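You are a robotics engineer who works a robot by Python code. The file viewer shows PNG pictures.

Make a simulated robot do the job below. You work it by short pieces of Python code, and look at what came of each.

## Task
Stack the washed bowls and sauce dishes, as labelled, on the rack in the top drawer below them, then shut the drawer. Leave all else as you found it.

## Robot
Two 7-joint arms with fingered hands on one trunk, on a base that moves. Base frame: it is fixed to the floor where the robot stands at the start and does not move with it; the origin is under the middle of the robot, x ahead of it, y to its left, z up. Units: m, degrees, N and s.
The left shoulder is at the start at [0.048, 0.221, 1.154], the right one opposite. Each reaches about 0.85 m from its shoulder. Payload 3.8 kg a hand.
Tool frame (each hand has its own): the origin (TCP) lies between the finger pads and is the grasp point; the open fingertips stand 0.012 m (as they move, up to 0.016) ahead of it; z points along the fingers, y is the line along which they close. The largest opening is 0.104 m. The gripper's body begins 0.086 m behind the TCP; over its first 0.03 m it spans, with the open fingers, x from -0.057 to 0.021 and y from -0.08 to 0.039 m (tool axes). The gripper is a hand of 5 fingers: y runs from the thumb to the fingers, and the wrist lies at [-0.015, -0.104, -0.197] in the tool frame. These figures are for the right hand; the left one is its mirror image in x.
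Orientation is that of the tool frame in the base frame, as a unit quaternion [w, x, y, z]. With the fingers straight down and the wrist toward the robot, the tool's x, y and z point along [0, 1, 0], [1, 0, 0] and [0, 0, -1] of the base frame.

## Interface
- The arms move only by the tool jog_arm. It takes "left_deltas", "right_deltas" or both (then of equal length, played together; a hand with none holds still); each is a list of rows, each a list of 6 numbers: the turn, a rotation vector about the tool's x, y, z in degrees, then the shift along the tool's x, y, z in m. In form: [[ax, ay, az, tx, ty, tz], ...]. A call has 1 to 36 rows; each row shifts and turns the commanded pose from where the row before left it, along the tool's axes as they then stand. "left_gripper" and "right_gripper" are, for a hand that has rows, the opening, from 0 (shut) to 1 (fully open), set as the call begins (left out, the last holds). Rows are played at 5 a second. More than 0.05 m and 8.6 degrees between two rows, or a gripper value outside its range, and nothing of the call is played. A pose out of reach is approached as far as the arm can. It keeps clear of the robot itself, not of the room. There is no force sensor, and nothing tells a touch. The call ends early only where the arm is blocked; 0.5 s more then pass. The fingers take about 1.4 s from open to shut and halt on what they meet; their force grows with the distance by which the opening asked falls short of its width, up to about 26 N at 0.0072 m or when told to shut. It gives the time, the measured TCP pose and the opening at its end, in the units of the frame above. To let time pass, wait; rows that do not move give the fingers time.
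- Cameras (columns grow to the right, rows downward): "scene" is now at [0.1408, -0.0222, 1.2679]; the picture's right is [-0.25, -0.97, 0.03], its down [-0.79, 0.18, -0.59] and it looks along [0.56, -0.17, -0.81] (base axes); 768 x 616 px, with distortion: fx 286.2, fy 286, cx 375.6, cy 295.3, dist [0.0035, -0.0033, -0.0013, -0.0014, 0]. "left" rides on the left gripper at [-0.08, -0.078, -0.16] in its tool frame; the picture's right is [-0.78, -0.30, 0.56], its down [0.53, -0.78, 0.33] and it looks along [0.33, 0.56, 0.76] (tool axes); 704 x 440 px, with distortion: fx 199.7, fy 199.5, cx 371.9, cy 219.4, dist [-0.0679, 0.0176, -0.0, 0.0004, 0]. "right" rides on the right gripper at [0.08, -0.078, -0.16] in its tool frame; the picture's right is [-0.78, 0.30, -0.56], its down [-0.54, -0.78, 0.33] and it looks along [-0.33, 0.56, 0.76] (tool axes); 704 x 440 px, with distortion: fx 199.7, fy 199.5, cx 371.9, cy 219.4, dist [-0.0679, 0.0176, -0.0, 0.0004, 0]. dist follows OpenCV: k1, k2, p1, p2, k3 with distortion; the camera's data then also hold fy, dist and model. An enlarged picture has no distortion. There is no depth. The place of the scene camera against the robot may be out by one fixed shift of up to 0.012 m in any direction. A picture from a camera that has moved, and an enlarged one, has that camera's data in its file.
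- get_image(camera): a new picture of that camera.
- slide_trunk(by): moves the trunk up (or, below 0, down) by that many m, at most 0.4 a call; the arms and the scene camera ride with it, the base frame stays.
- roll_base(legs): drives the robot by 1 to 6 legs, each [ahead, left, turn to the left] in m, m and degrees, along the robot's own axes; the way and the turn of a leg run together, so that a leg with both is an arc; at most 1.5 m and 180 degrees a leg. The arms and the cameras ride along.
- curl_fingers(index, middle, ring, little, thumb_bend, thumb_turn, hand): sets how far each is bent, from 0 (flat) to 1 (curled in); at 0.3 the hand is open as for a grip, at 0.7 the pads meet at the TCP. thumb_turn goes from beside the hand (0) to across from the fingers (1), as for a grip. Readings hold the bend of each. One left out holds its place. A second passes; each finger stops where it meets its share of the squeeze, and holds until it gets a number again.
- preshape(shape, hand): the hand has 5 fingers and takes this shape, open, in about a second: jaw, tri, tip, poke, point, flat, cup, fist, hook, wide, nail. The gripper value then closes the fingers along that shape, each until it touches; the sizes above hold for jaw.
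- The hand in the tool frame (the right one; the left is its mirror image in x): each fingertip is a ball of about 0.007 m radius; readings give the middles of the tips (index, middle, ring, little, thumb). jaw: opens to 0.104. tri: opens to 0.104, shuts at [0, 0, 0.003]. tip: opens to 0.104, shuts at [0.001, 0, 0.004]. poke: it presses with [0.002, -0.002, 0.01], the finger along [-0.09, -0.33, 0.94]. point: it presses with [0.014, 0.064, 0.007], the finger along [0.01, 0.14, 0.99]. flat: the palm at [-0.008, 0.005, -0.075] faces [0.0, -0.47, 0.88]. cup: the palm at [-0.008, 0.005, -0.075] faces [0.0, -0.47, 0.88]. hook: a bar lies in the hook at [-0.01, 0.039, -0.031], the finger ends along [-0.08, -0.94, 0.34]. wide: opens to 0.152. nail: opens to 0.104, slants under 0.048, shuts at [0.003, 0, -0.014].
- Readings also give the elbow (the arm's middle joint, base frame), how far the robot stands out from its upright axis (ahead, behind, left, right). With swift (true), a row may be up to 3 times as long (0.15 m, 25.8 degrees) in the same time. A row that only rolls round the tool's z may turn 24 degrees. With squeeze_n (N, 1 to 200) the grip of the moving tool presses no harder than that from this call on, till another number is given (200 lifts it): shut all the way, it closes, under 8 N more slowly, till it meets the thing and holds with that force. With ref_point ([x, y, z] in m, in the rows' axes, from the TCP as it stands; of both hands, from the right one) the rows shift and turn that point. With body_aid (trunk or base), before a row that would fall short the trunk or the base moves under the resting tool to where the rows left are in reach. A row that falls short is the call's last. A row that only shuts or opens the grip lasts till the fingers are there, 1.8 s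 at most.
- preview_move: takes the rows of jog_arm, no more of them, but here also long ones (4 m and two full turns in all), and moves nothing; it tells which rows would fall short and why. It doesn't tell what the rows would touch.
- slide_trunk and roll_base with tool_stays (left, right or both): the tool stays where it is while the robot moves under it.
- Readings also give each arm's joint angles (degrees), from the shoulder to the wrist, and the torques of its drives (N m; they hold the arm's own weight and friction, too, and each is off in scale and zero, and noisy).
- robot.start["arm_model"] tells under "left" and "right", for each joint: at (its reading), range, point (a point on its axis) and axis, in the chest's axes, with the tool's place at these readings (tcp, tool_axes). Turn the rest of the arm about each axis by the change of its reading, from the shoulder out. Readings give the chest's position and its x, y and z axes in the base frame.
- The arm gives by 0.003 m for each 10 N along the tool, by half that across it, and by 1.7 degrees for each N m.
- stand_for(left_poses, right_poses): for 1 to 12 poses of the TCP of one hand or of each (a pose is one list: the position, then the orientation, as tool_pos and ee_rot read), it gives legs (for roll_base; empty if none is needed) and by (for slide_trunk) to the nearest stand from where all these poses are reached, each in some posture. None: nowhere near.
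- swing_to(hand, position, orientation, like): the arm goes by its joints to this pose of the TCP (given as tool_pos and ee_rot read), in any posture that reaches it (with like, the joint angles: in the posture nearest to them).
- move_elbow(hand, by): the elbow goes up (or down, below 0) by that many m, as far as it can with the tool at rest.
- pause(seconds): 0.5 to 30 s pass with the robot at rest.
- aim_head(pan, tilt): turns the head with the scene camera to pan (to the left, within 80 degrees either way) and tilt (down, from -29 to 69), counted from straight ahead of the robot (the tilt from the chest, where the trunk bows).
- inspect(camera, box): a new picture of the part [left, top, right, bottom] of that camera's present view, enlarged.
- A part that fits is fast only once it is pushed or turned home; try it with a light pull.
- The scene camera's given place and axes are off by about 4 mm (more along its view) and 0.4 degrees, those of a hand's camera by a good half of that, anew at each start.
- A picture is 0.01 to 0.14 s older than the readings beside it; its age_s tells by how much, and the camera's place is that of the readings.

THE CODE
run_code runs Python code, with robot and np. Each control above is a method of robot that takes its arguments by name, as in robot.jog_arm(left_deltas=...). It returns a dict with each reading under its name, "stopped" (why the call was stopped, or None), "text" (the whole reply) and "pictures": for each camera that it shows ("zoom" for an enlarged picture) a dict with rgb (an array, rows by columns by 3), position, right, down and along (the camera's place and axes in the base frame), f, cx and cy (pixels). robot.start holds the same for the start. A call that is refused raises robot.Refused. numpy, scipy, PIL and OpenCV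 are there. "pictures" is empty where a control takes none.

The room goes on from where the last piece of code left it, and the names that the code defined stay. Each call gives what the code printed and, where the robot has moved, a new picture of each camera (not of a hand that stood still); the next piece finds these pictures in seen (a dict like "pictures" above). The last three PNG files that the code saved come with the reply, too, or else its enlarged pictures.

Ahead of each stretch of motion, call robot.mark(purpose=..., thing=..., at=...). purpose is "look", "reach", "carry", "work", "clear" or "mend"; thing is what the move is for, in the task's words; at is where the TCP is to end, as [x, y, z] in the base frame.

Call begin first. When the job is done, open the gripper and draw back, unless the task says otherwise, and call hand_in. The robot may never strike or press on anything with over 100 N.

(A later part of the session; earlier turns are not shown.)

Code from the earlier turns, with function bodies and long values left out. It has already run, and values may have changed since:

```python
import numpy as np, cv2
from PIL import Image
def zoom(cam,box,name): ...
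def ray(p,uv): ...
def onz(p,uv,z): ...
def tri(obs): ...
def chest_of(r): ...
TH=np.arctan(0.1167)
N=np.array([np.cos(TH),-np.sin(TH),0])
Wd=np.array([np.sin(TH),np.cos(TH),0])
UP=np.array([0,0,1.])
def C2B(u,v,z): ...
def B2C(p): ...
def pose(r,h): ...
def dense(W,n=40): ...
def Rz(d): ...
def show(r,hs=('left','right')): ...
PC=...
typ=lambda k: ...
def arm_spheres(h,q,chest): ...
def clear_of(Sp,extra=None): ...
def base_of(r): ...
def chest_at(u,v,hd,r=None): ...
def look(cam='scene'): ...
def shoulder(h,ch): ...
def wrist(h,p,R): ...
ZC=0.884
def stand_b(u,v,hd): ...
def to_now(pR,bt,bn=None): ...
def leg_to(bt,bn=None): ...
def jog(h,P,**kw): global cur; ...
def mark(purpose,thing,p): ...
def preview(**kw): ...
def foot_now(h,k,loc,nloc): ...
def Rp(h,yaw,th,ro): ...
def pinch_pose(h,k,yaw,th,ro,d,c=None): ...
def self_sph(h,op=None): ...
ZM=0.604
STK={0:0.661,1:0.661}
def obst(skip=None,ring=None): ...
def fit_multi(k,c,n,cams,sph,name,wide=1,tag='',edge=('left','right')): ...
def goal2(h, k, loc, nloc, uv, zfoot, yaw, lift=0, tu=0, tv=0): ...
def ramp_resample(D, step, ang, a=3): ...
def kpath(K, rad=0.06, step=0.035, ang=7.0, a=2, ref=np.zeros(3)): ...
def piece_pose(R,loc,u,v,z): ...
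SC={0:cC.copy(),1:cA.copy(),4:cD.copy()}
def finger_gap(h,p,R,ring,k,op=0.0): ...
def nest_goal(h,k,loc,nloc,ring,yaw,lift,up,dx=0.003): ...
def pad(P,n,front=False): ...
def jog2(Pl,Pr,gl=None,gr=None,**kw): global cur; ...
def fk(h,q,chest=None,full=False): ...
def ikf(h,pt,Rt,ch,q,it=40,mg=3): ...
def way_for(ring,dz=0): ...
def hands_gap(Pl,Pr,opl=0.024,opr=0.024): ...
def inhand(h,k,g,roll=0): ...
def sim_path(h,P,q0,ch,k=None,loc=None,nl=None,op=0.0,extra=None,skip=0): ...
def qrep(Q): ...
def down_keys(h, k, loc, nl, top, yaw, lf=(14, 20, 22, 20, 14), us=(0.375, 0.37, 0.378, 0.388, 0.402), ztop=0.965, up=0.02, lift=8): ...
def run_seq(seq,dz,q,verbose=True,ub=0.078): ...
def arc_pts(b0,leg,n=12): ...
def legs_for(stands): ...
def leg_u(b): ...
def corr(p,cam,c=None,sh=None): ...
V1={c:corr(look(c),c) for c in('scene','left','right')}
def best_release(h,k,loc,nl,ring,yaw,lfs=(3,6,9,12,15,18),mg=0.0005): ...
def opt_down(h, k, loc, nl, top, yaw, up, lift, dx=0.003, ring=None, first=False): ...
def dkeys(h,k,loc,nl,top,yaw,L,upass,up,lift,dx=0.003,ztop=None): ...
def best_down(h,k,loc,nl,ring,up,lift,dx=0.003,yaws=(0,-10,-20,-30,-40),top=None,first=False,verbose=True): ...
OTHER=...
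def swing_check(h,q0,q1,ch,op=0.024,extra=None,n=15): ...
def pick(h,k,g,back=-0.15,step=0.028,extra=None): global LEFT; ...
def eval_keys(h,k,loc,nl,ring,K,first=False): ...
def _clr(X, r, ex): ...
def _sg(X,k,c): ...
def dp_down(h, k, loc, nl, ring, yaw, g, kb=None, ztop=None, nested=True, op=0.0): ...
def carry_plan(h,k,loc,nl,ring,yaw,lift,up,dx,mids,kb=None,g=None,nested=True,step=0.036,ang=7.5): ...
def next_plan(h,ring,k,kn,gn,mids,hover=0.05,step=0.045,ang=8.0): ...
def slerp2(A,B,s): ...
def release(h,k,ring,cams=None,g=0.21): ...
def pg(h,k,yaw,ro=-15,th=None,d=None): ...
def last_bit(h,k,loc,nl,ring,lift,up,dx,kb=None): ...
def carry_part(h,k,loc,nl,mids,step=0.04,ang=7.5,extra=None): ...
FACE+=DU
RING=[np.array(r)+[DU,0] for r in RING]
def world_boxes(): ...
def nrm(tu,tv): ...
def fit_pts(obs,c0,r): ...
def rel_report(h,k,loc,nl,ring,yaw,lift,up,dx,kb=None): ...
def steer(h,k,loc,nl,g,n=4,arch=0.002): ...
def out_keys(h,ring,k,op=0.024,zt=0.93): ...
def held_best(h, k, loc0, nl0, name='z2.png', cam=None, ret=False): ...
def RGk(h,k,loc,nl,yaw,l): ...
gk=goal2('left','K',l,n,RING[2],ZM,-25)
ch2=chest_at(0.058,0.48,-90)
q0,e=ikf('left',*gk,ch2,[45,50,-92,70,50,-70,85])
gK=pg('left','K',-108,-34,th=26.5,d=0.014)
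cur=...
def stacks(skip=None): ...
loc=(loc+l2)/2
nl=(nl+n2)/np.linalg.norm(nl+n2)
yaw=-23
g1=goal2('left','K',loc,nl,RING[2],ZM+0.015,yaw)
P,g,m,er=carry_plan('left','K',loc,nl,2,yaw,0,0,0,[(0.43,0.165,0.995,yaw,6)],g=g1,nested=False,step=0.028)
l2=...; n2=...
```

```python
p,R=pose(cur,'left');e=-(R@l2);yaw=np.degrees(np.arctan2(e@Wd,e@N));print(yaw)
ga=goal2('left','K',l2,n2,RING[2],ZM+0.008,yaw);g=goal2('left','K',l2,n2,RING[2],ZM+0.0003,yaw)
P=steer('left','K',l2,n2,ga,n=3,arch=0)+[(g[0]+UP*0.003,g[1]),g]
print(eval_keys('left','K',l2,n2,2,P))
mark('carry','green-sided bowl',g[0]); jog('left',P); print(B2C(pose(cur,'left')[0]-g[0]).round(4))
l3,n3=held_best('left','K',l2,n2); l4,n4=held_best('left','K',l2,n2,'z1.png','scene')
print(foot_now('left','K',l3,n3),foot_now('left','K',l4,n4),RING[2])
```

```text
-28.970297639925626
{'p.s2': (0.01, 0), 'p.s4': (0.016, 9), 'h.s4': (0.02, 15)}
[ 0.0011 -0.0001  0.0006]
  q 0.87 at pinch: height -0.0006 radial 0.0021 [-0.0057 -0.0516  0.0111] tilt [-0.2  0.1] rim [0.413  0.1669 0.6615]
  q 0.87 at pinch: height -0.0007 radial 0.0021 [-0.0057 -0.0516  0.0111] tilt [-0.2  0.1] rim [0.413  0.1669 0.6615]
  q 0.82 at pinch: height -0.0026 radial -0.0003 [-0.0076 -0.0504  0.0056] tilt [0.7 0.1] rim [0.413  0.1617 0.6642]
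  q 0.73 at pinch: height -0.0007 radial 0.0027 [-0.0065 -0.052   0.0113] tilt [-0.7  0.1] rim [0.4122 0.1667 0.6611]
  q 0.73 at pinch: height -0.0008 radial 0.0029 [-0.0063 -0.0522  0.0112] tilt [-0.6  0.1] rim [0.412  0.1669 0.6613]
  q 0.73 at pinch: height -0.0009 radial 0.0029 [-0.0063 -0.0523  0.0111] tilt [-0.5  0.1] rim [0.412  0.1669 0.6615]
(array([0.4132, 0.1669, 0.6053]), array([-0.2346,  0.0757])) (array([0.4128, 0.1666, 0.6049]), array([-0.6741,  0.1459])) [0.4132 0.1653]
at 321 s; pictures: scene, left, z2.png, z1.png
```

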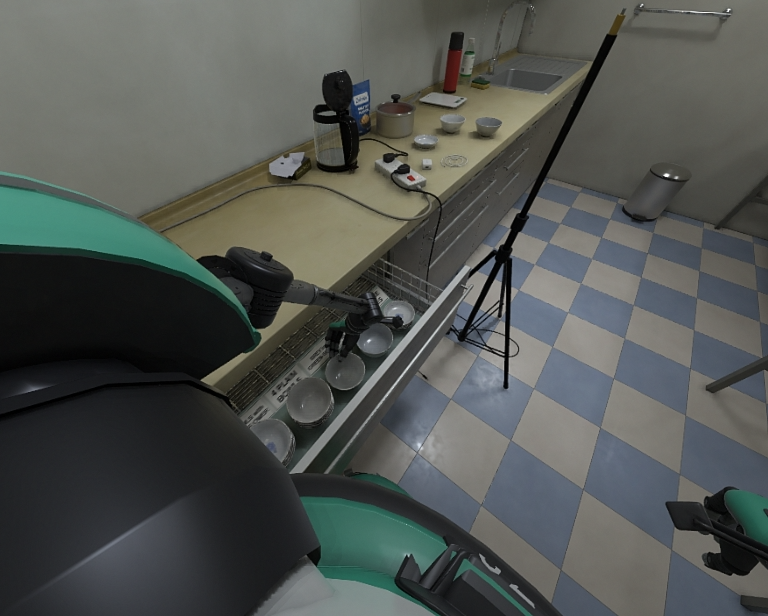

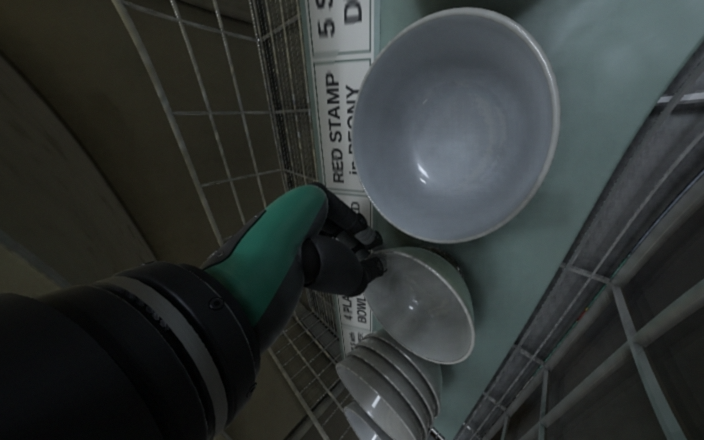

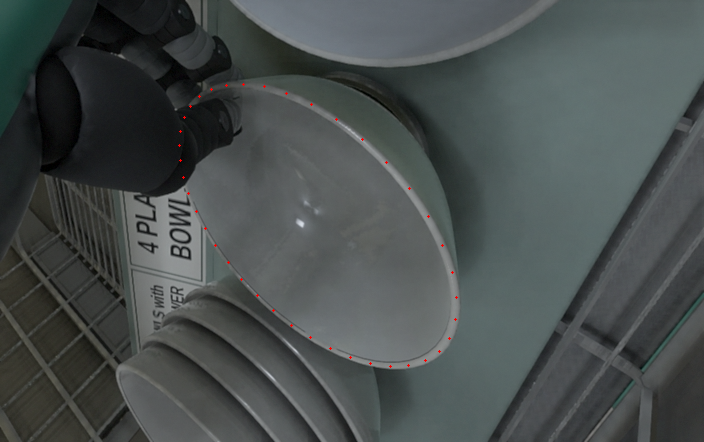

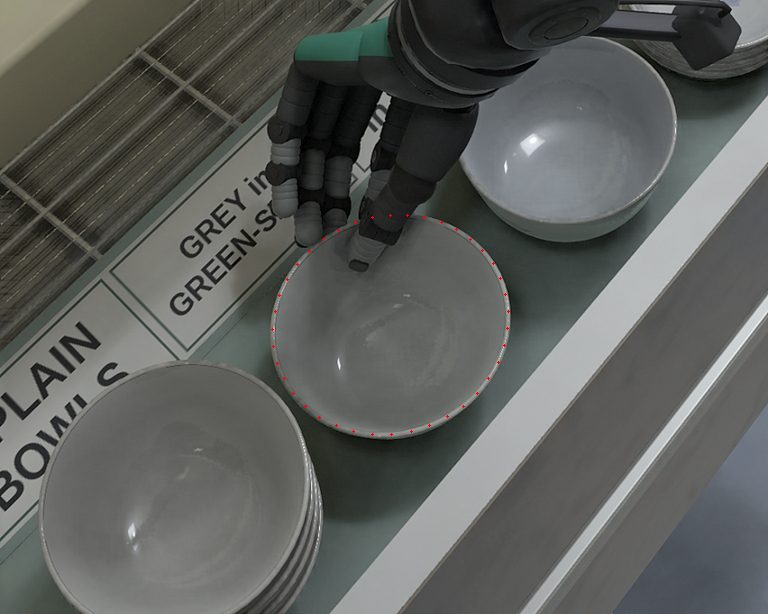

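```python
SC[2]=C2B(0.413,0.1666,0.6605);STK[2]=0.6615
c2,n2=release('left','K',2)
ch2=chest_at(0.055,0.61,-90);bt=stand_b(0.055,0.61,-90)
for y in(-20,-35,-50):
    gM=pinch_pose('left','M',y,21,-15,0.013);gMn=to_now(gM,bt)
    P,m,er=next_plan('left',2,'K','M',gMn,[(0.48,0.15,1.01,0.2),(0.70,0.36,1.03,0.8)],hover=0.055,step=0.04)
```

```text
open 0.0202
   left rim [0.4137 0.1669 0.6605] foot [0.4135 0.167  0.6043] tilt [ 0.2 -0.2] q 0.92
   scene rim [0.4129 0.1666 0.6602] foot [0.4132 0.1667 0.604 ] tilt [-0.2 -0.1] q 0.72
K K rim [0.4133 0.1667 0.6603] foot [0.4133 0.1668 0.6041] tilt [-0.  -0.1]
26 rows q4 47..118 q6 -105..-29 q1 37..75 q2 37..145 q7 16..87 e 0.0002 {'h.face': 0.017, 'h.counter': 0.015, 'h.s4': 0.021} [  37.  146. -103.  105.  111.  -29.   16.]
  fingers [0.0131, 0.0109, 0.0098, 0.0107, 0.0144, 0.0126, 0.0184]
25 rows q4 47..119 q6 -104..-18 q1 26..75 q2 37..145 q7 -11..87 e 0.0002 {'h.face': 0.016, 'h.counter': 0.015, 'h.s4': 0.021} [  28.  146. -103.  109.  130.  -18.  -11.]
  fingers [0.0131, 0.0109, 0.0097, 0.011, 0.0145, 0.0129, 0.0191]
25 rows q4 47..121 q6 -104..-11 q1 14..75 q2 37..145 q7 -53..87 e 0.0044 {'h.face': 0.017, 'h.counter': 0.015, 'h.s4': 0.021} [  22.  146. -103.  112.  162.  -13.  -53.]
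  fingers [0.0131, 0.0109, 0.0097, 0.0108, 0.0144, 0.0127, 0.0187]
at 322 s; pictures: scene, left, z1.png
```

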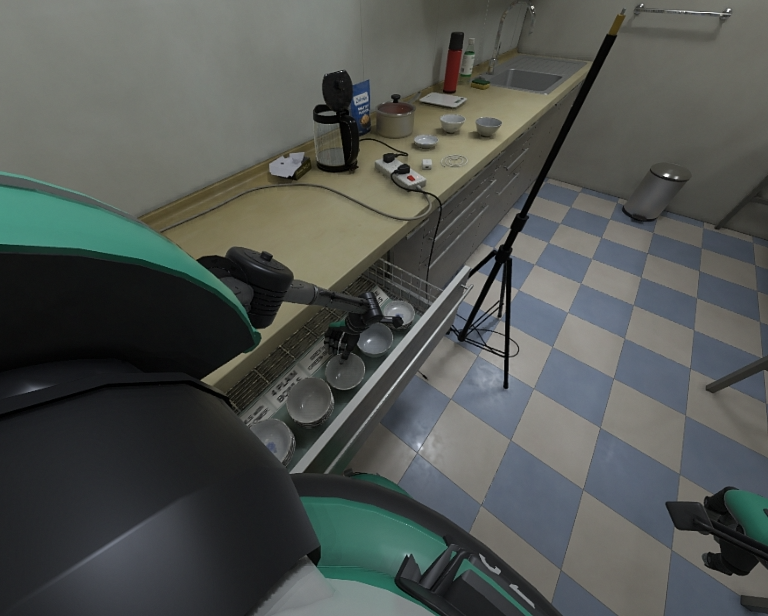

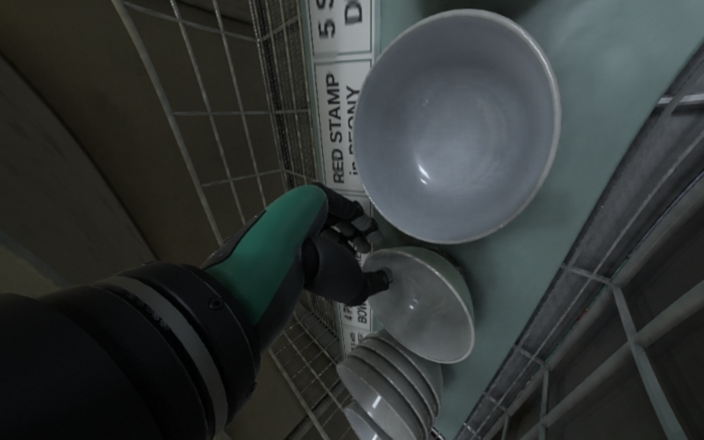

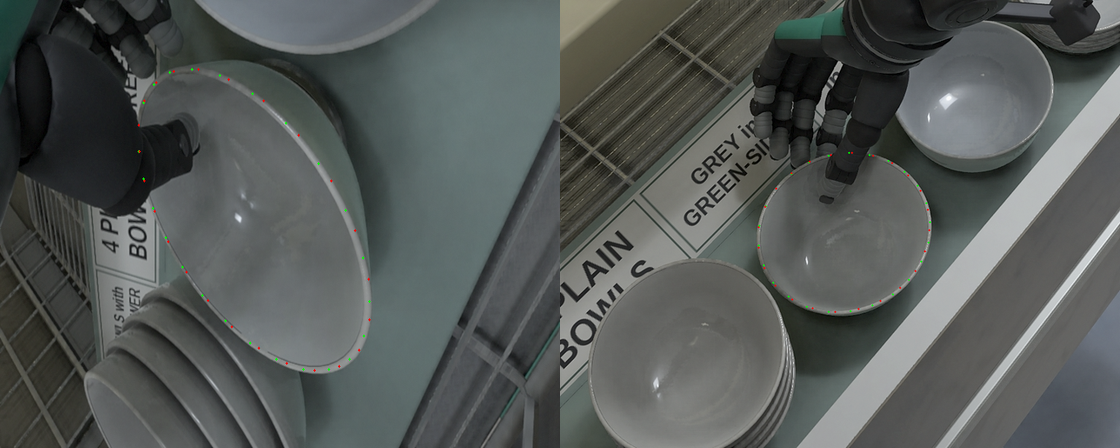

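```python
SC[2]=C2B(0.4133,0.1667,0.6604)
Vs=corr(look('scene'),'scene');Vr=corr(look('right'),'right')
def plane_of(p,a,b): return np.array(p['position']),np.cross(ray(p,a),ray(p,b))
pl_=[plane_of(V1['scene'],(479,275),(568,68)),plane_of(V1['left'],(405,95),(275,5)),plane_of(Vs,(520,220),(607,42))]
for z in(0.5,0.8,1.0,1.2,1.3):
    A=np.array([n[:2]/np.linalg.norm(n) for o,n in pl_]);bb=np.array([(n@o-n[2]*z)/np.linalg.norm(n) for o,n in pl_])
    x=np.linalg.lstsq(A,bb,rcond=None)[0];print(z,B2C(np.r_[x,z]).round(3),(A@x-bb).round(3))
ch=chest_of(cur);b0=base_of(cur)
def in_base(h,x,y,z,yaw,th=22,ro=-15):
    return np.r_[b0[:2],0]+Rz(b0[2])@np.array([x,y,z]),Rz(b0[2]+np.degrees(TH))@Rp(h,yaw,th,ro)
def rel(X): return (Rz(-b0[2])@(X-np.r_[b0[:2],0])).round(2)
K=out_keys('left',2,'K')
for end in((0.40,0.2,1.0,-30),(0.42,0.12,1.0,-30),(0.42,0.15,1.0,0)):
    e=in_base('left',*end)
    A=kpath(K[-2:]+[(C2B(0.40,0.12,0.99),slerp2(K[-1][1],e[1],0.25)),e],step=0.006,ang=1.2,a=0,rad=0.06);P=ramp_resample(K[:-2]+A,0.04,8,3)
    Q,b,er=sim_path('left',P,cur['left_joint angles'],ch,op=0.024,extra=stacks(2));print(len(P),qrep(Q),round(er,4),{a:x for a,x in b.items() if x<0.03},Q[-1].round(),'elbow',rel(fk('left',Q[-1],ch,True)[2][3]))
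for end in((0.40,-0.2,1.0,20),(0.42,-0.12,1.0,20)):
    e=in_base('right',*end);P=kpath([pose(cur,'right'),e])
    Q,b,er=sim_path('right',P,cur['right_joint angles'],ch,op=0.024);print(len(P),qrep(Q),round(er,4),Q[-1].round(),'elbow',rel(fk('right',Q[-1],ch,True)[2][3]))
```

```text
0.5 [ 0.258 -0.554  0.5  ] [-0.002 -0.002  0.003]
0.8 [ 0.254 -0.619  0.8  ] [-0.    -0.     0.001]
1.0 [ 0.251 -0.662  1.   ] [ 0.     0.    -0.001]
1.2 [ 0.247 -0.705  1.2  ] [ 0.001  0.001 -0.003]
1.3 [ 0.246 -0.726  1.3  ] [ 0.002  0.002 -0.003]
23 q4 47..122 q6 -104..-66 q1 44..74 q2 37..68 q7 27..87 0.0002 {'h.face': 0.017, 'h.counter': 0.015, 'h.s4': 0.021} [ 74.  60. -82. 123.  60. -82.  27.] elbow [0.19 0.46 1.23]
23 q4 47..117 q6 -104..-66 q1 44..75 q2 37..68 q7 33..87 0.0001 {'h.face': 0.017, 'h.counter': 0.015, 'h.s4': 0.021} [ 76.  43. -84. 115.  58. -87.  34.] elbow [0.25 0.4  1.22]
19 q4 47..114 q6 -104..-66 q1 44..75 q2 37..67 q7 58..87 0.0001 {'h.face': 0.017, 'h.counter': 0.015, 'h.s4': 0.021} [ 75.  44. -82. 112.  59. -96.  59.] elbow [0.24 0.4  1.22]
7 q4 121..134 q6 -95..-71 q1 29..51 q2 53..77 q7 29..62 0.0002 [ 51.  54. -57. 122.  51. -96.  29.] elbow [ 0.18 -0.44  1.17]
9 q4 113..134 q6 -101..-71 q1 29..55 q2 36..77 q7 33..62 0.0001 [  56.   37.  -61.  113.   45. -102.   34.] elbow [ 0.23 -0.37  1.15]
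at 322 s; pictures: none, as the robot has not moved
```

```python
zr=corr(zoom('right',[380,10,560,230],'a.png'),'right')
Image.fromarray(V1['right']['rgb'][20:250,370:570]).resize((800,920),Image.LANCZOS).save('b.png')
print(zr['rgb'].shape)
```

```text
(442, 704, 3)
at 322 s; pictures: a.png, b.png
```

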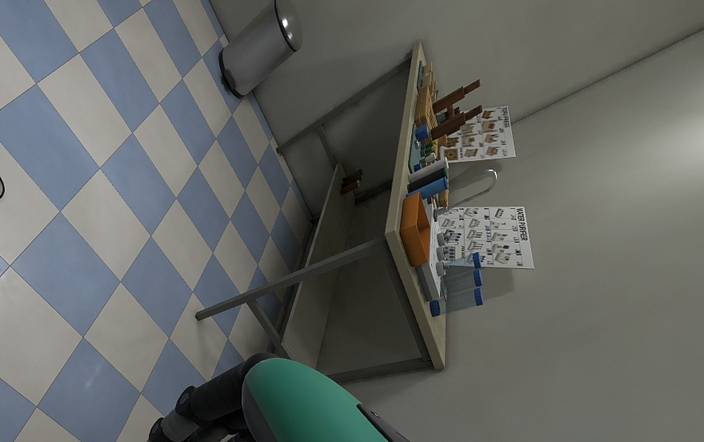

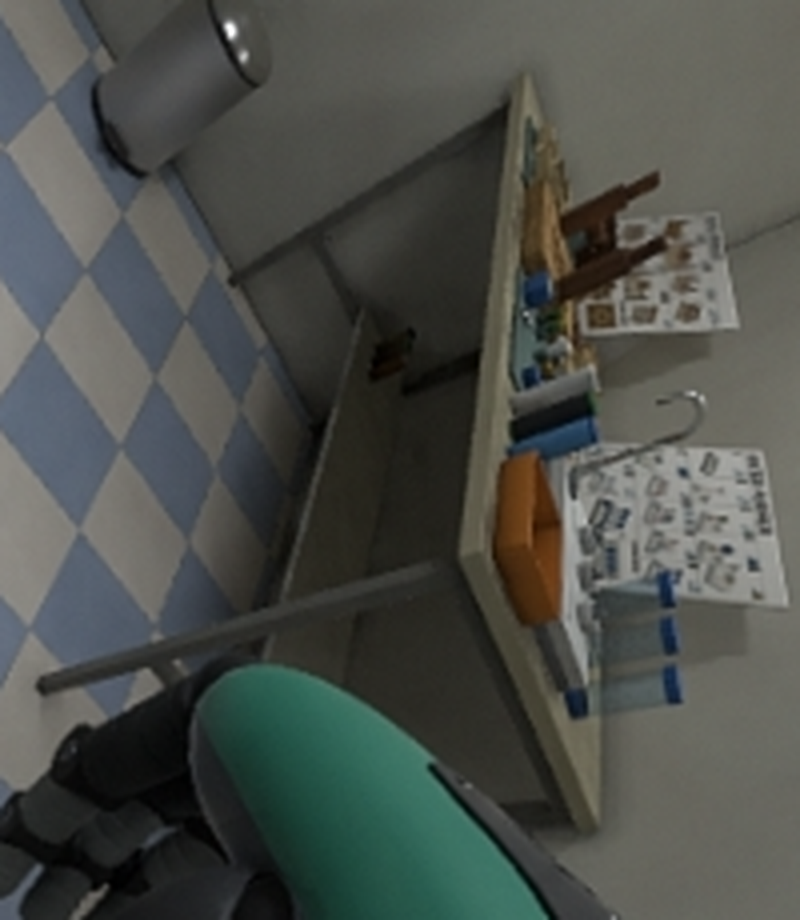

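```python
X,e=tri([(zr,(396,231)),(V1['right'],(370+478/4,20+552/4))]);print('top corner',B2C(X),e)
print('leg',B2C(onz(zr,(197,317),0)),B2C(onz(zr,(279,151),0)))
eL=in_base('left',0.40,0.16,1.0,-30);eR=in_base('right',0.40,-0.19,1.0,20)
K=out_keys('left',2,'K')
A=kpath(K[-2:]+[(C2B(0.40,0.12,0.99),slerp2(K[-1][1],eL[1],0.25)),eL],step=0.006,ang=1.2,a=0,rad=0.06);Pl=ramp_resample(K[:-2]+A,0.04,8,3)
Pr=kpath([pose(cur,'right'),eR],step=0.02,ang=3);Pr=pad(Pr,len(Pl),front=True)
Q,b,er=sim_path('left',Pl,cur['left_joint angles'],chest_of(cur),op=0.024,extra=stacks(2));print(len(Pl),len(Pr),{a:x for a,x in b.items() if x<0.03},hands_gap(Pl,Pr),min(finger_gap('left',*x,2,'K',0.024) for x in dense(Pl[:5],4)))
if min(b.values())>0.012 and er<0.002 and preview(left=Pl,right=Pr):
    mark('clear','green-sided bowl',eL[0]); jog2(Pl,Pr); show(cur); print(cur['stands out'])
    for k,r in(('K',2),('L',1),('B',3)): fit_multi(k,SC[r],UP if r!=1 else nrm(-3.7,4.8),['scene'],self_sph('left'),'z1.png',1,k)
```

```text
top corner [-0.7859 -1.0389  0.7896] [0.0025, 0.0025]
leg [-0.8105 -1.0458  0.    ] [-0.8278 -2.6967  0.    ]
23 23 {'h.face': 0.017, 'h.counter': 0.015, 'h.s4': 0.021} 0.101 0.009922543599121321
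t 327.2 stopped None base [0.1073, 0.4668, -96.5] chest [0.1104, 0.4858, 1.2822] [-0.1132, -0.9931, -0.0304] trunk [-0.354, 0.102]
left uvz [0.2113 0.0783 1.    ] [-0.14, 0.916, -0.329, 0.183] open 0.0207 q [76.2, 52.2, -84.4, 121.9, 59.1, -85.2, 32.8] tq [12.27, 0.52, 7.35, 0.88, -0.43, 0.14, 0.08] elbow [0.5127, 0.2011, 1.2294]
right uvz [-0.1365  0.0745  1.0007] [-0.173, 0.963, 0.138, -0.151] open 0.0195 q [51.6, 51.2, -57.0, 121.8, 49.5, -97.7, 30.6] tq [11.3, 2.82, 8.1, 2.49, -0.47, 0.11, 0.01] elbow [-0.3437, 0.3314, 1.1621]
[0.47, 0.382, 0.497, 0.507]
   scene rim [0.4131 0.1664 0.6596] foot [0.4133 0.1664 0.6034] tilt [-0.2  0. ] q 0.92
K K rim [0.4131 0.1664 0.6596] foot [0.4133 0.1664 0.6034] tilt [-0.2  0. ]
   scene rim [0.415  0.2898 0.7008] foot [0.4186 0.2852 0.6449] tilt [-3.7  4.6] q 0.98
L L rim [0.415  0.2898 0.7008] foot [0.4186 0.2852 0.6449] tilt [-3.7  4.6]
   scene rim [0.4126 0.0358 0.6649] foot [0.4124 0.0355 0.6039] tilt [0.2 0.2] q 1.0
B B rim [0.4126 0.0358 0.6649] foot [0.4124 0.0355 0.6039] tilt [0.2 0.2]
at 327 s; pictures: scene, right, left, z1.png
```

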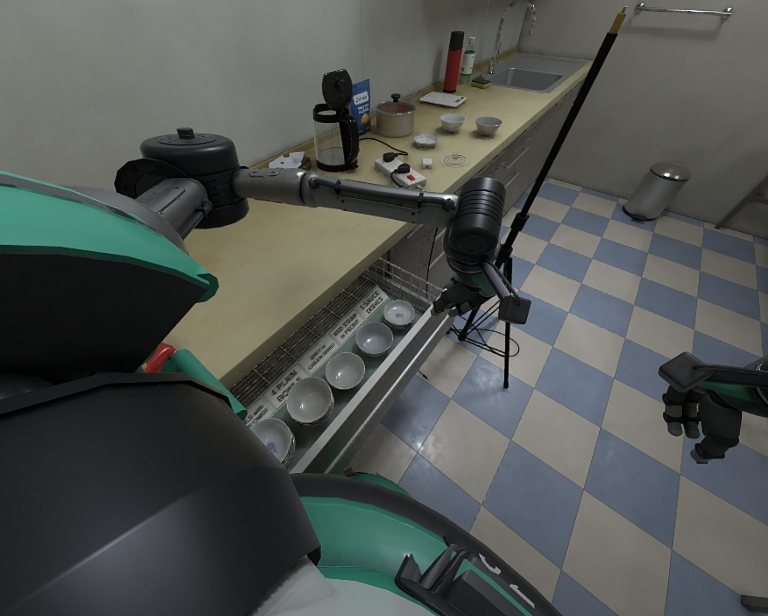

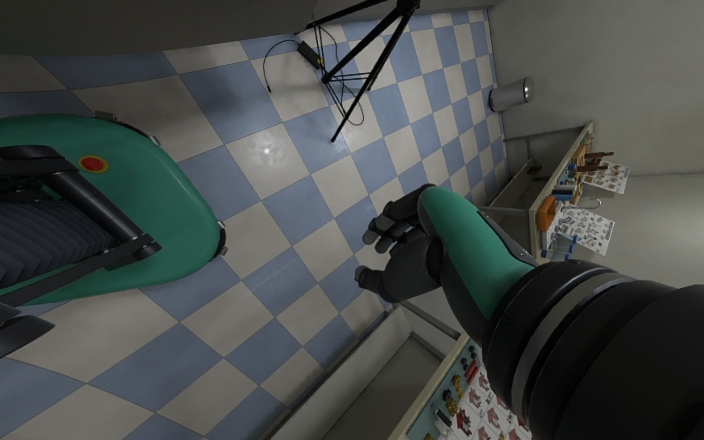

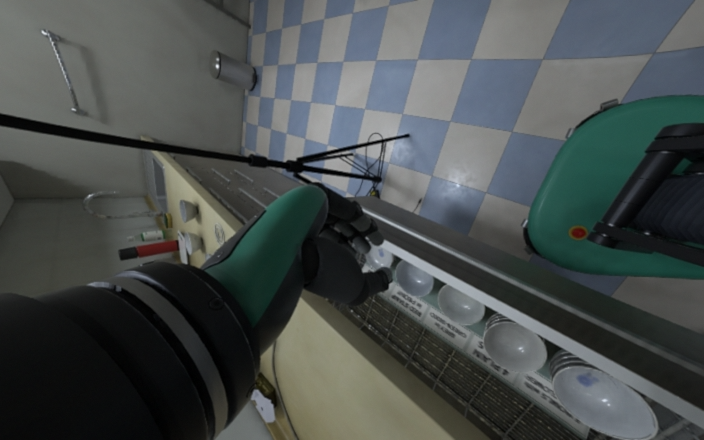

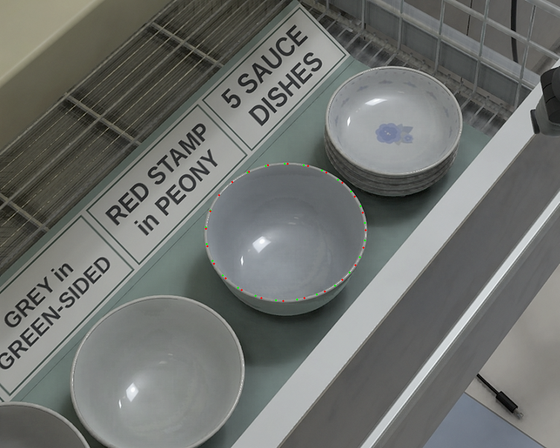

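```python
Vr=corr(look('right'),'right');print([B2C(onz(Vr,x,0)).round(2).tolist() for x in((5,380),(5,435),(130,435),(255,435))])
FOOT=np.array([(0.25,0.2),(0.18,0.28),(0.0,0.28),(-0.25,0.2),(-0.385,0.08),(-0.385,-0.08),(-0.25,-0.2),(0,-0.28),(0.18,-0.28),(0.25,-0.2)])
FLOOR={'footA':(-0.016,-0.445),'footB':(0.174,-0.86),'loop':(0.0,-0.70),'loop2':(0.03,-0.78),'plug':(0.31,-0.25),'t1leg':(-0.79,-1.03),'t1leg2':(-0.79,-1.25),'t2leg':(-0.92,-0.22)}
def path_margins(pts):
    out={}
    for b in pts:
        poly=(FOOT@Rz(b[2])[:2,:2].T+b[:2]).astype(np.float32)
        for n,x in FLOOR.items():
            d=-cv2.pointPolygonTest(poly,tuple(float(a) for a in C2B(x[0],x[1],0)[:2]),True);out[n]=round(min(out.get(n,9),d),3)
        c=[B2C(np.r_[b[:2],0]+Rz(b[2])@np.array([x,y,0])) for x,y in((0.125,0.14),(0.125,-0.14),(0.06,0.17),(0.06,-0.17),(-0.15,0.17),(-0.15,-0.17))]
        out['bar']=round(min(out.get('bar',9),min(FACE-0.026-a[0] for a in c if -0.26<a[1]<0.59) if any(-0.26<a[1]<0.59 for a in c) else 9),3)
    return out
def legs_for(stands,n=25):
    b=base_of(cur);L=[];pts=[]
    for s in stands:
        bt=stand_b(*s);l=leg_to(bt,b);L.append(l);pts+=arc_pts(b,l,n);b=bt
    return L,pts
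L,pts=legs_for([(-0.35,-0.05,0),(-0.345,-1.27,0)]);print(np.round(L,3),path_margins(pts),[B2C(np.r_[b[:2],0])[:2].round(2).tolist() for b in pts[:25:4]])
L,pts=legs_for([(-0.15,0.27,-50),(-0.35,-0.12,0),(-0.345,-1.27,0)]);print(np.round(L,3),path_margins(pts))
```

```text
[[-0.27, 1.01, 0.0], [-0.43, 1.11, 0.0], [-0.73, 1.05, 0.0], [-1.29, 0.87, 0.0]]
[[ 0.096 -0.729 89.844]
 [ 0.005 -1.22   0.   ]] {'footA': 0.082, 'footB': 0.27, 'loop': 0.097, 'loop2': 0.126, 'plug': 0.408, 't1leg': 0.059, 't1leg2': 0.06, 't2leg': 0.185, 'bar': np.float64(0.018)} [[0.05, 0.48], [-0.07, 0.44], [-0.17, 0.38], [-0.26, 0.3], [-0.32, 0.19], [-0.35, 0.07], [-0.35, -0.05]]
[[ 0.127 -0.266 39.844]
 [-0.017 -0.452 50.   ]
 [ 0.005 -1.15   0.   ]] {'footA': 0.082, 'footB': 0.27, 'loop': 0.097, 'loop2': 0.126, 'plug': 0.409, 't1leg': 0.059, 't1leg2': 0.06, 't2leg': 0.185, 'bar': np.float64(0.018)}
at 327 s; pictures: none, as the robot has not moved
```

```python
L,pts=legs_for([(-0.345,-0.05,0),(-0.33,-1.27,0)]);print(path_margins(pts))
mark('reach','bowl with blue flower and grey bowl',PC['Q']-Wd*0.05-UP*0.01)
cur=robot.roll_base(legs=L); show(cur);b=base_of(cur);print(B2C(np.r_[b[:2],0]),b[2]+np.degrees(TH),cur['stands out'])
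```

```text
{'footA': 0.072, 'footB': 0.257, 'loop': 0.085, 'loop2': 0.114, 'plug': 0.4, 't1leg': 0.071, 't1leg2': 0.074, 't2leg': 0.191, 'bar': np.float64(0.018)}
t 338.2 stopped None base [-0.4976, -1.2289, -7.3] chest [-0.5167, -1.2262, 1.2807] [0.9916, -0.1255, -0.0305] trunk [-0.352, 0.104]
left uvz [ 0.0493 -1.1247  0.9995] [-0.228, 0.882, 0.411, 0.031] open 0.0207 q [76.2, 52.3, -84.4, 121.9, 59.1, -85.2, 32.8] tq [12.71, 0.58, 7.53, 1.11, -0.38, 0.09, 0.04] elbow [-0.2278, -0.8241, 1.2266]
right uvz [ 0.0475 -1.4738  1.0012] [-0.017, 0.591, 0.774, -0.227] open 0.0195 q [51.6, 51.3, -57.0, 121.9, 49.5, -97.6, 30.7] tq [11.49, 2.38, 7.94, 2.67, -0.36, 0.0, -0.03] elbow [-0.3684, -1.6824, 1.1621]
[-0.3518 -1.2783  0.    ] -0.6436907481396883 [0.47, 0.393, 0.496, 0.509]
at 338 s; pictures: scene, right, left
```

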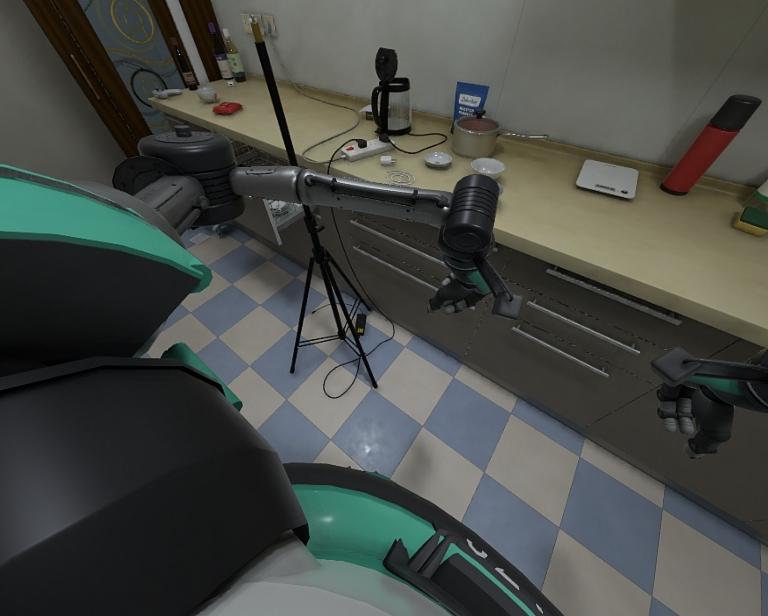

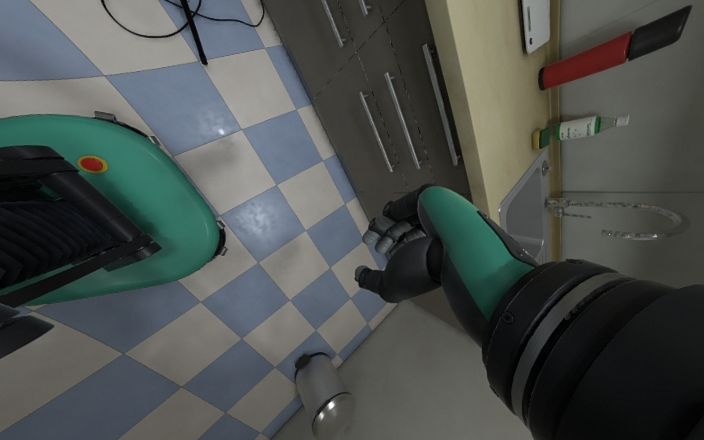

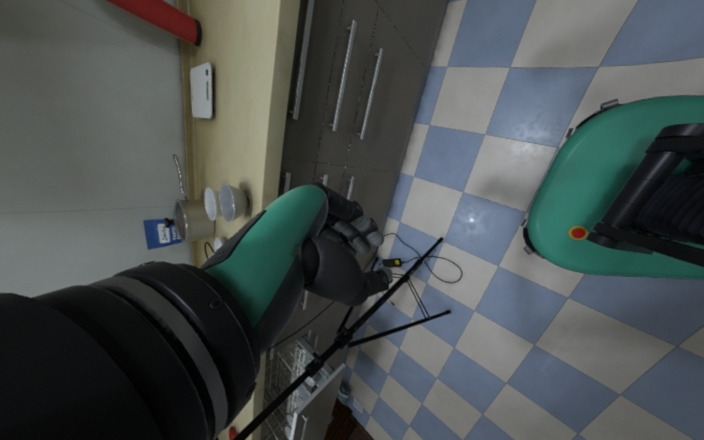

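```python
V2={c:corr(look(c),c) for c in('scene','left','right')}
pl_=[plane_of(V1['scene'],(479,275),(568,68)),plane_of(Vs,(520,220),(607,42)),plane_of(V2['scene'],(319,252),(261,45)),plane_of(V2['left'],(343,338),(240,438))]
for z in(0.5,0.8,1.0,1.2,1.3):
    A=np.array([n[:2]/np.linalg.norm(n) for o,n in pl_]);bb=np.array([(n@o-n[2]*z)/np.linalg.norm(n) for o,n in pl_])
    x=np.linalg.lstsq(A,bb,rcond=None)[0];print(z,B2C(np.r_[x,z]).round(3),(A@x-bb).round(3))
print('top',B2C(tri([(V2['scene'],(253,15)),(V1['scene'],(584,29))])[0]))
print('footB',B2C(onz(V2['scene'],(375,386),0.005)),B2C(onz(V2['right'],(205,63),0.005)),B2C(onz(V2['left'],(441,239),0.005)),'footA',B2C(onz(V2['scene'],(292,371),0.005)),'cord',B2C(onz(V2['right'],(264,10),0)),B2C(onz(V2['right'],(160,36),0)))
for k in'PQ':
    print(k,B2C(PC[k]));fit_multi(k,PC[k],UP,['scene'],self_sph('left'),'z1.png',2,k)
print('R',B2C(PC['R']),typ('R'));fit_multi('R',PC['R'],UP,['left'],self_sph('left'),'z2.png',2,'R')
za=corr(zoom('scene',[360,80,570,248],'a.png'),'scene')
```

```text
0.5 [ 0.259 -0.551  0.5  ] [-0.003  0.002  0.003 -0.004]
0.8 [ 0.245 -0.549  0.8  ] [-0.002  0.002  0.001 -0.002]
1.0 [ 0.235 -0.548  1.   ] [-0.002  0.002  0.001 -0.001]
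1.2 [ 0.225 -0.546  1.2  ] [-0.001  0.001 -0.     0.001]
1.3 [ 0.22  -0.545  1.3  ] [-0.001  0.001 -0.001  0.001]
top [ 0.2191 -0.5468  1.3324]
footB [ 0.1865 -0.8411  0.005 ] [ 0.187  -0.8439  0.005 ] [ 0.1871 -0.8442  0.005 ] footA [-0.0117 -0.4419  0.005 ] cord [ 0.5575 -0.6818  0.    ] [ 0.0995 -0.7348  0.    ]
P [ 0.7366 -0.738   0.9112]
   scene rim [ 0.7475 -0.7364  0.9103] foot [ 0.7475 -0.7364  0.8832] tilt [-0.1 -0. ] q 0.97
P P rim [ 0.7475 -0.7364  0.9103] foot [ 0.7475 -0.7364  0.8832] tilt [-0.1 -0. ]
Q [ 0.7227 -0.9314  0.9402]
   scene rim [ 0.7299 -0.9326  0.9414] foot [ 0.7299 -0.9326  0.8852] tilt [ 0.1 -0. ] q 1.0
Q Q rim [ 0.7299 -0.9326  0.9414] foot [ 0.7299 -0.9326  0.8852] tilt [ 0.1 -0. ]
R [ 0.5777 -0.986   0.9402] 0
   left rim [ 0.5853 -0.9871  0.9393] foot [ 0.5854 -0.9871  0.8831] tilt [-0.2 -0. ] q 1.0
R R rim [ 0.5853 -0.9871  0.9393] foot [ 0.5854 -0.9871  0.8831] tilt [-0.2 -0. ]
at 338 s; pictures: z1.png, z2.png, a.png
```

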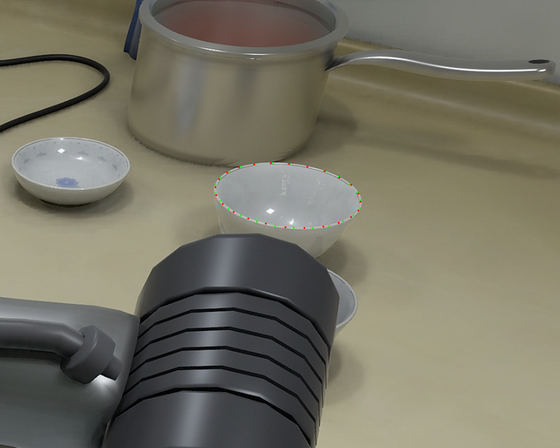

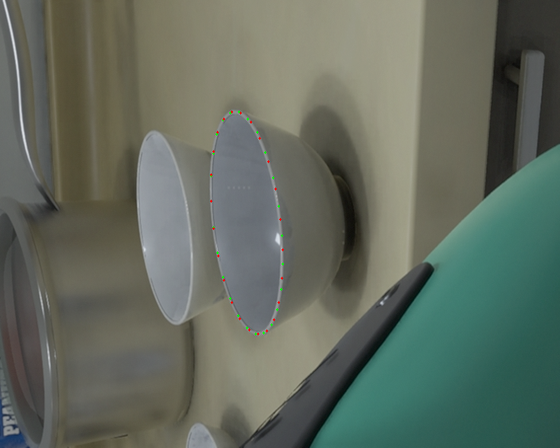

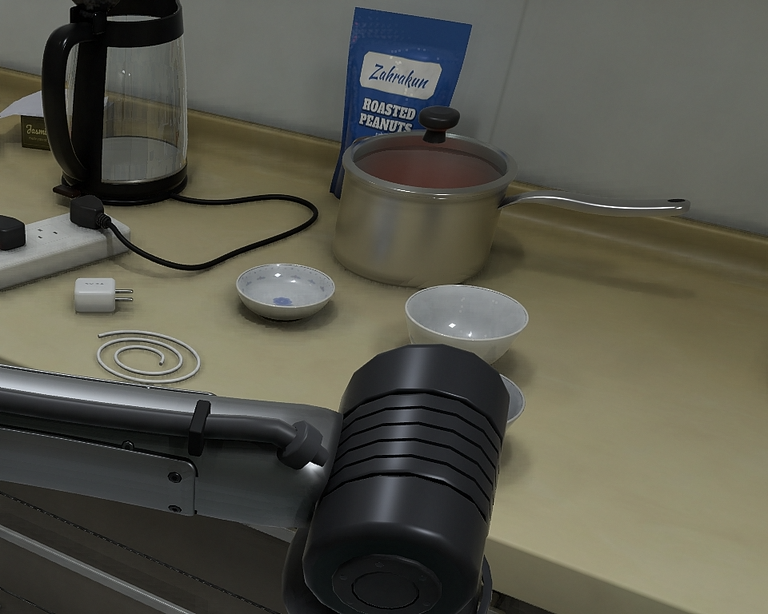

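```python
print('pot front',B2C(onz(za,(405,287),ZC)),'left',B2C(onz(za,(335,250),ZC)),'charger',B2C(onz(za,(97,305),ZC)),'coil',B2C(onz(za,(148,357),ZC)),'kcord',B2C(onz(za,(315,215),ZC)),B2C(onz(za,(200,268),ZC)))
FLOOR.update({'footB':(0.187,-0.853),'footA':(-0.02,-0.442),'loop2':(0.07,-0.74)})
PC['P']=C2B(0.7465,-0.7366,0.9112);PC['Q']=C2B(0.7299,-0.9326,0.9402);PC['R']=C2B(0.5853,-0.9871,0.9402)
L,pts=legs_for([(0.17,-1.215,0)]);print(L,path_margins(pts))
mark('reach','bowl with blue flower',PC['Q']-Wd*0.04+N*0.025-UP*0.012)
cur=robot.roll_base(legs=L)
cur=robot.aim_head(pan=15,tilt=50)
show(cur);b=base_of(cur);print(B2C(np.r_[b[:2],0]),b[2]+np.degrees(TH),cur['stands out'])
```

```text
pot front [ 0.8706 -0.819   0.884 ] left [ 0.9123 -0.7127  0.884 ] charger [ 0.6451 -0.57    0.884 ] coil [ 0.5827 -0.6787  0.884 ] kcord [ 0.9876 -0.6463  0.884 ] [ 0.7846 -0.6115  0.884 ]
[[0.5214388769073703, 0.0662252983559804, 0.6436907481396759]] {'footA': 0.513, 'footB': 0.082, 'loop': 0.255, 'loop2': 0.206, 'plug': 0.685, 't1leg': 0.159, 't1leg2': 0.053, 't2leg': 0.914, 'bar': 9}
t 344.5 stopped None base [0.0316, -1.2268, -6.9] chest [0.0098, -1.2247, 1.2825] [0.9924, -0.1196, -0.0303] trunk [-0.352, 0.104]
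left uvz [ 0.5711 -1.0581  0.9989] [-0.229, 0.881, 0.414, 0.03] open 0.0207 q [76.2, 52.3, -84.4, 121.9, 59.1, -85.1, 32.8] tq [12.72, 0.45, 7.25, 0.98, -0.37, 0.09, 0.02] elbow [0.2981, -0.8219, 1.2292]
right uvz [ 0.572  -1.4071  1.0003] [-0.016, 0.588, 0.776, -0.228] open 0.0195 q [51.6, 51.3, -57.0, 121.9, 49.5, -97.6, 30.7] tq [11.36, 2.86, 7.95, 2.57, -0.39, 0.01, -0.02] elbow [0.1628, -1.6803, 1.1642]
[ 0.1736 -1.2149  0.    ] -0.24369074813968883 [0.47, 0.354, 0.497, 0.507]
at 344 s; pictures: scene, right, left
```

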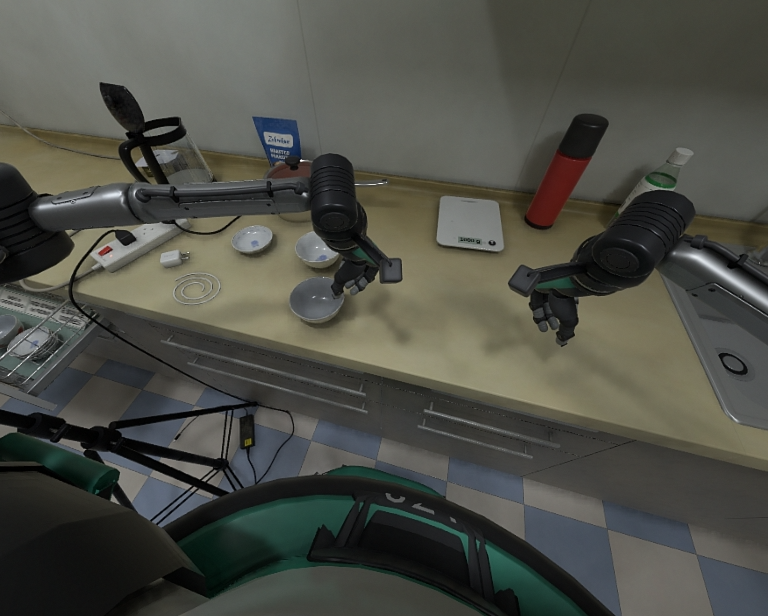

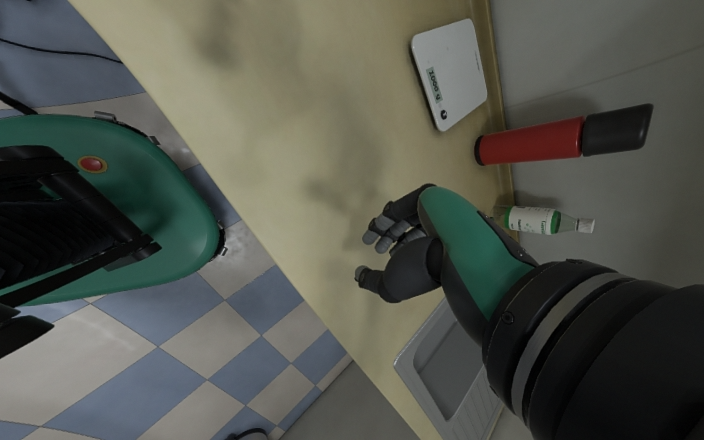

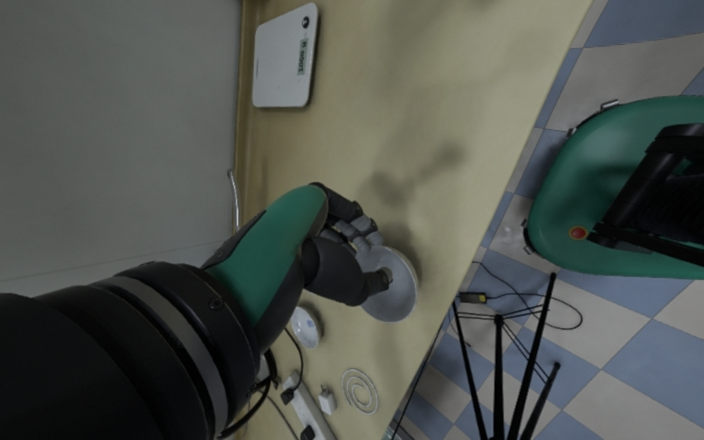

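```python
cR,_=fit_multi('R',PC['R'],UP,['scene'],self_sph('left'),'z1.png',1,'R')
cQ,_=fit_multi('Q',PC['Q'],UP,['scene'],self_sph('left'),'z2.png',1,'Q')
cP,_=fit_multi('P',PC['P'],UP,['scene'],self_sph('left'),'z3.png',1,'P')
OTHER.update({'pot':(np.array([0.945,-0.79]),0.095,1.04),'pothandle':(np.array([0.99,-0.96]),0.09,1.0),'pole':(np.array([0.23,-0.547]),0.025,1.35),'charger':(np.array([0.645,-0.57]),0.03,0.915)})
for h,k,ring,yaws in(('left','Q',0,(-30,-40,-50)),('right','R',2,(15,25,35))):
    for ro in(-15,-23,-30):
        g=pg(h,k,0,ro,th=26,d=0.015);l,n=inhand(h,k,g);s=''
        for yaw in yaws:
            gg=nest_goal(h,k,l,n,ring,yaw,3,0.027,0.001);K,c,prof=dp_down(h,k,l,n,ring,yaw,gg);ev=eval_keys(h,k,l,n,ring,K)
            s+=' | %d: %s'%(yaw,{a:x[0] for a,x in ev.items() if x[0]<0.02})
        print(h,ro,s)
```

```text
scene rim [ 0.5871 -0.9854  0.9391] foot [ 0.5871 -0.9854  0.8829] tilt [-0.1 -0.1] q 0.96
R R rim [ 0.5871 -0.9854  0.9391] foot [ 0.5871 -0.9854  0.8829] tilt [-0.1 -0.1]
   scene rim [ 0.7291 -0.9339  0.9428] foot [ 0.7289 -0.9341  0.8866] tilt [0.2 0.1] q 0.96
Q Q rim [ 0.7291 -0.9339  0.9428] foot [ 0.7289 -0.9341  0.8866] tilt [0.2 0.1]
   scene rim [ 0.7448 -0.7385  0.9114] foot [ 0.7448 -0.7385  0.8842] tilt [-0. -0.] q 0.99
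P P rim [ 0.7448 -0.7385  0.9114] foot [ 0.7448 -0.7385  0.8842] tilt [-0. -0.]
left -15  | -30: {'h.counter': -0.008} | -40: {'h.counter': -0.002} | -50: {'h.counter': 0.004, 'h.s2': 0.018}
left -23  | -30: {'h.counter': -0.003, 'c.face': 0.017} | -40: {'h.counter': 0.004} | -50: {'h.counter': 0.013, 'h.s2': 0.015}
left -30  | -30: {'h.counter': 0.001, 'c.face': 0.019} | -40: {'h.counter': 0.011, 'c.face': 0.017} | -50: {'h.counter': 0.014, 'c.face': 0.001, 'h.s2': 0.012}
right -15  | 15: {'h.counter': 0.012, 'p.s2': 0.011} | 25: {'h.counter': 0.014, 'p.s2': 0.011} | 35: {'h.counter': 0.016, 'p.s2': 0.012, 'h.s2': 0.016}
right -23  | 15: {'h.counter': 0.013, 'p.s2': 0.011} | 25: {'h.counter': 0.015, 'p.s2': 0.011} | 35: {'h.counter': 0.015, 'c.face': 0.018, 'p.s2': 0.012, 'h.s2': 0.011}
right -30  | 15: {'h.counter': 0.015, 'p.s2': 0.011} | 25: {'h.counter': 0.015, 'c.face': 0.018, 'p.s2': 0.011} | 35: {'h.counter': 0.015, 'c.face': 0.015, 'h.s2': 0.005, 'p.s2': 0.011}
at 344 s; pictures: z1.png, z2.png, z3.png
```

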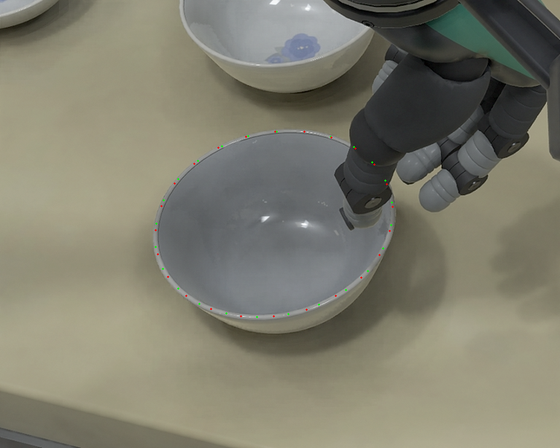

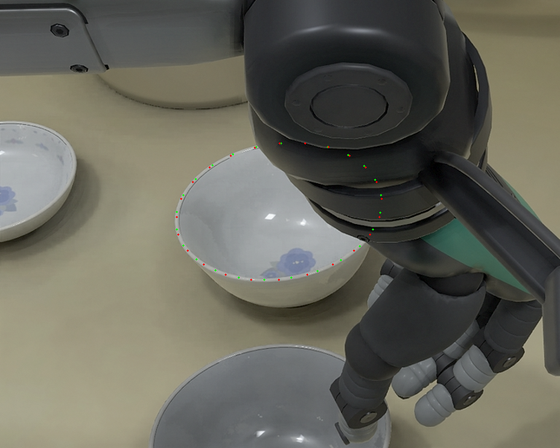

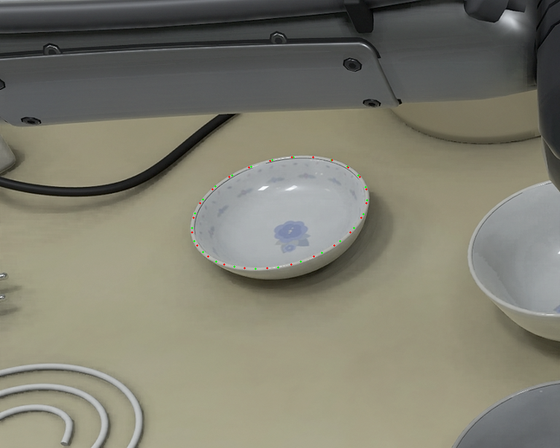

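```python
for h,k,ring,yaws in(('left','Q',0,(-35,-45,-55)),('right','R',2,(10,20,30))):
    for th,ro in((20,-15),(20,-21),(23,-20)):
        g=pg(h,k,0,ro,th=th,d=0.015);l,n=inhand(h,k,g);s=''
        for yaw in yaws:
            gg=nest_goal(h,k,l,n,ring,yaw,1,0.027,0.001);K,c,prof=dp_down(h,k,l,n,ring,yaw,gg);ev=eval_keys(h,k,l,n,ring,K)
            s+=' | %d: %s'%(yaw,{a:x[0] for a,x in ev.items() if x[0]<0.02})
        print(h,th,ro,s)
```

```text
left 20 -15  | -35: {'h.counter': -0.002} | -45: {'h.counter': 0.003} | -55: {'h.counter': 0.012, 'h.s2': 0.014}
left 20 -21  | -35: {'h.counter': 0.002} | -45: {'h.counter': 0.008} | -55: {'h.counter': 0.015, 'h.s2': 0.012, 'c.face': 0.014}
left 23 -20  | -35: {'h.counter': -0.001, 'c.face': 0.019} | -45: {'h.counter': 0.006} | -55: {'h.counter': 0.016, 'h.s2': 0.011}
right 20 -15  | 10: {'h.counter': 0.015, 'p.s2': 0.011} | 20: {'h.counter': 0.016, 'p.s2': 0.011} | 30: {'h.counter': 0.017, 'p.s2': 0.011}
right 20 -21  | 10: {'h.counter': 0.016, 'p.s2': 0.011} | 20: {'h.counter': 0.016, 'p.s2': 0.011} | 30: {'h.counter': 0.016, 'p.s2': 0.011, 'h.s2': 0.019}
right 23 -20  | 10: {'p.s2': 0.011, 'h.counter': 0.015} | 20: {'h.counter': 0.016, 'p.s2': 0.011} | 30: {'h.counter': 0.015, 'p.s2': 0.011}
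at 344 s; pictures: none, as the robot has not moved
```

```python
PC['Q']=C2B(0.7295,-0.9332,0.9402);PC['R']=C2B(0.5865,-0.986,0.9402);PC['P']=C2B(0.745,-0.7382,0.9112)
ch=chest_of(cur)
gQ=pg('left','Q',-55,-20,th=22.5,d=0.0155);l,n=inhand('left','Q',gQ)
print('Q d',np.linalg.norm(wrist('left',*gQ)-shoulder('left',ch)).round(3))
for wv in((0.70,-0.80),(0.68,-0.76)):
    w=piece_pose(gQ[1],l,wv[0],wv[1],1.0);qw,e=ikf('left',*w,ch,cur['left_joint angles']);print(wv,qw.round(),B2C(fk('left',qw,ch,True)[2][3]).round(2),{a:x for a,x in clear_of(arm_spheres('left',qw,ch),OTHER).items() if x<0.15})
    for y in(0,-20,-45):
        gR=pg('right','R',y,-18,th=23,d=0.015)
        print('   R yaw',y,'d',np.linalg.norm(wrist('right',*gR)-shoulder('right',ch)).round(3),hands_gap([w],[gR]),hands_gap([w],[(gR[0]+UP*0.07,gR[1])]))
hov=(gQ[0]-gQ[1][:,2]*0.03+UP*0.045,gQ[1])
P=kpath([pose(cur,'left'),hov],step=0.035,a=3)
Q,b,er=sim_path('left',P,cur['left_joint angles'],ch,op=0.024,extra={**obst(),**OTHER});print(qrep(Q),{a:x for a,x in b.items() if x<0.05})
if min(b.values())>0.015 and preview(left=P):
    mark('reach','bowl with blue flower',gQ[0]); jog('left',P)
    cQ,_=fit_multi('Q',PC['Q'],UP,['left'],self_sph('left'),'z2.png',1,'Q')
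```

```text
Q d 0.526
(0.7, -0.8) [ 77.  61. -83.  83.  78. -62. -41.] [ 0.36 -0.76  1.24] {}
   R yaw 0 d 0.669 -0.01 -0.002
   R yaw -20 d 0.669 0.004 -0.019
   R yaw -45 d 0.66 -0.014 0.0
(0.68, -0.76) [ 77.  67. -83.  85.  81. -60. -46.] [ 0.33 -0.74  1.25] {'pole': 0.132}
   R yaw 0 d 0.669 0.015 -0.02
   R yaw -20 d 0.669 0.002 0.003
   R yaw -45 d 0.66 0.015 0.043
q4 81..121 q6 -84..-67 q1 76..79 q2 42..52 q7 -23..32 {'h.Q': 0.04, 'h.R': 0.041}
   left rim [ 0.7311 -0.9332  0.9406] foot [ 0.731  -0.9329  0.8844] tilt [ 0.2 -0.3] q 0.95
Q Q rim [ 0.7311 -0.9332  0.9406] foot [ 0.731  -0.9329  0.8844] tilt [ 0.2 -0.3]
at 347 s; pictures: scene, left, z2.png
```

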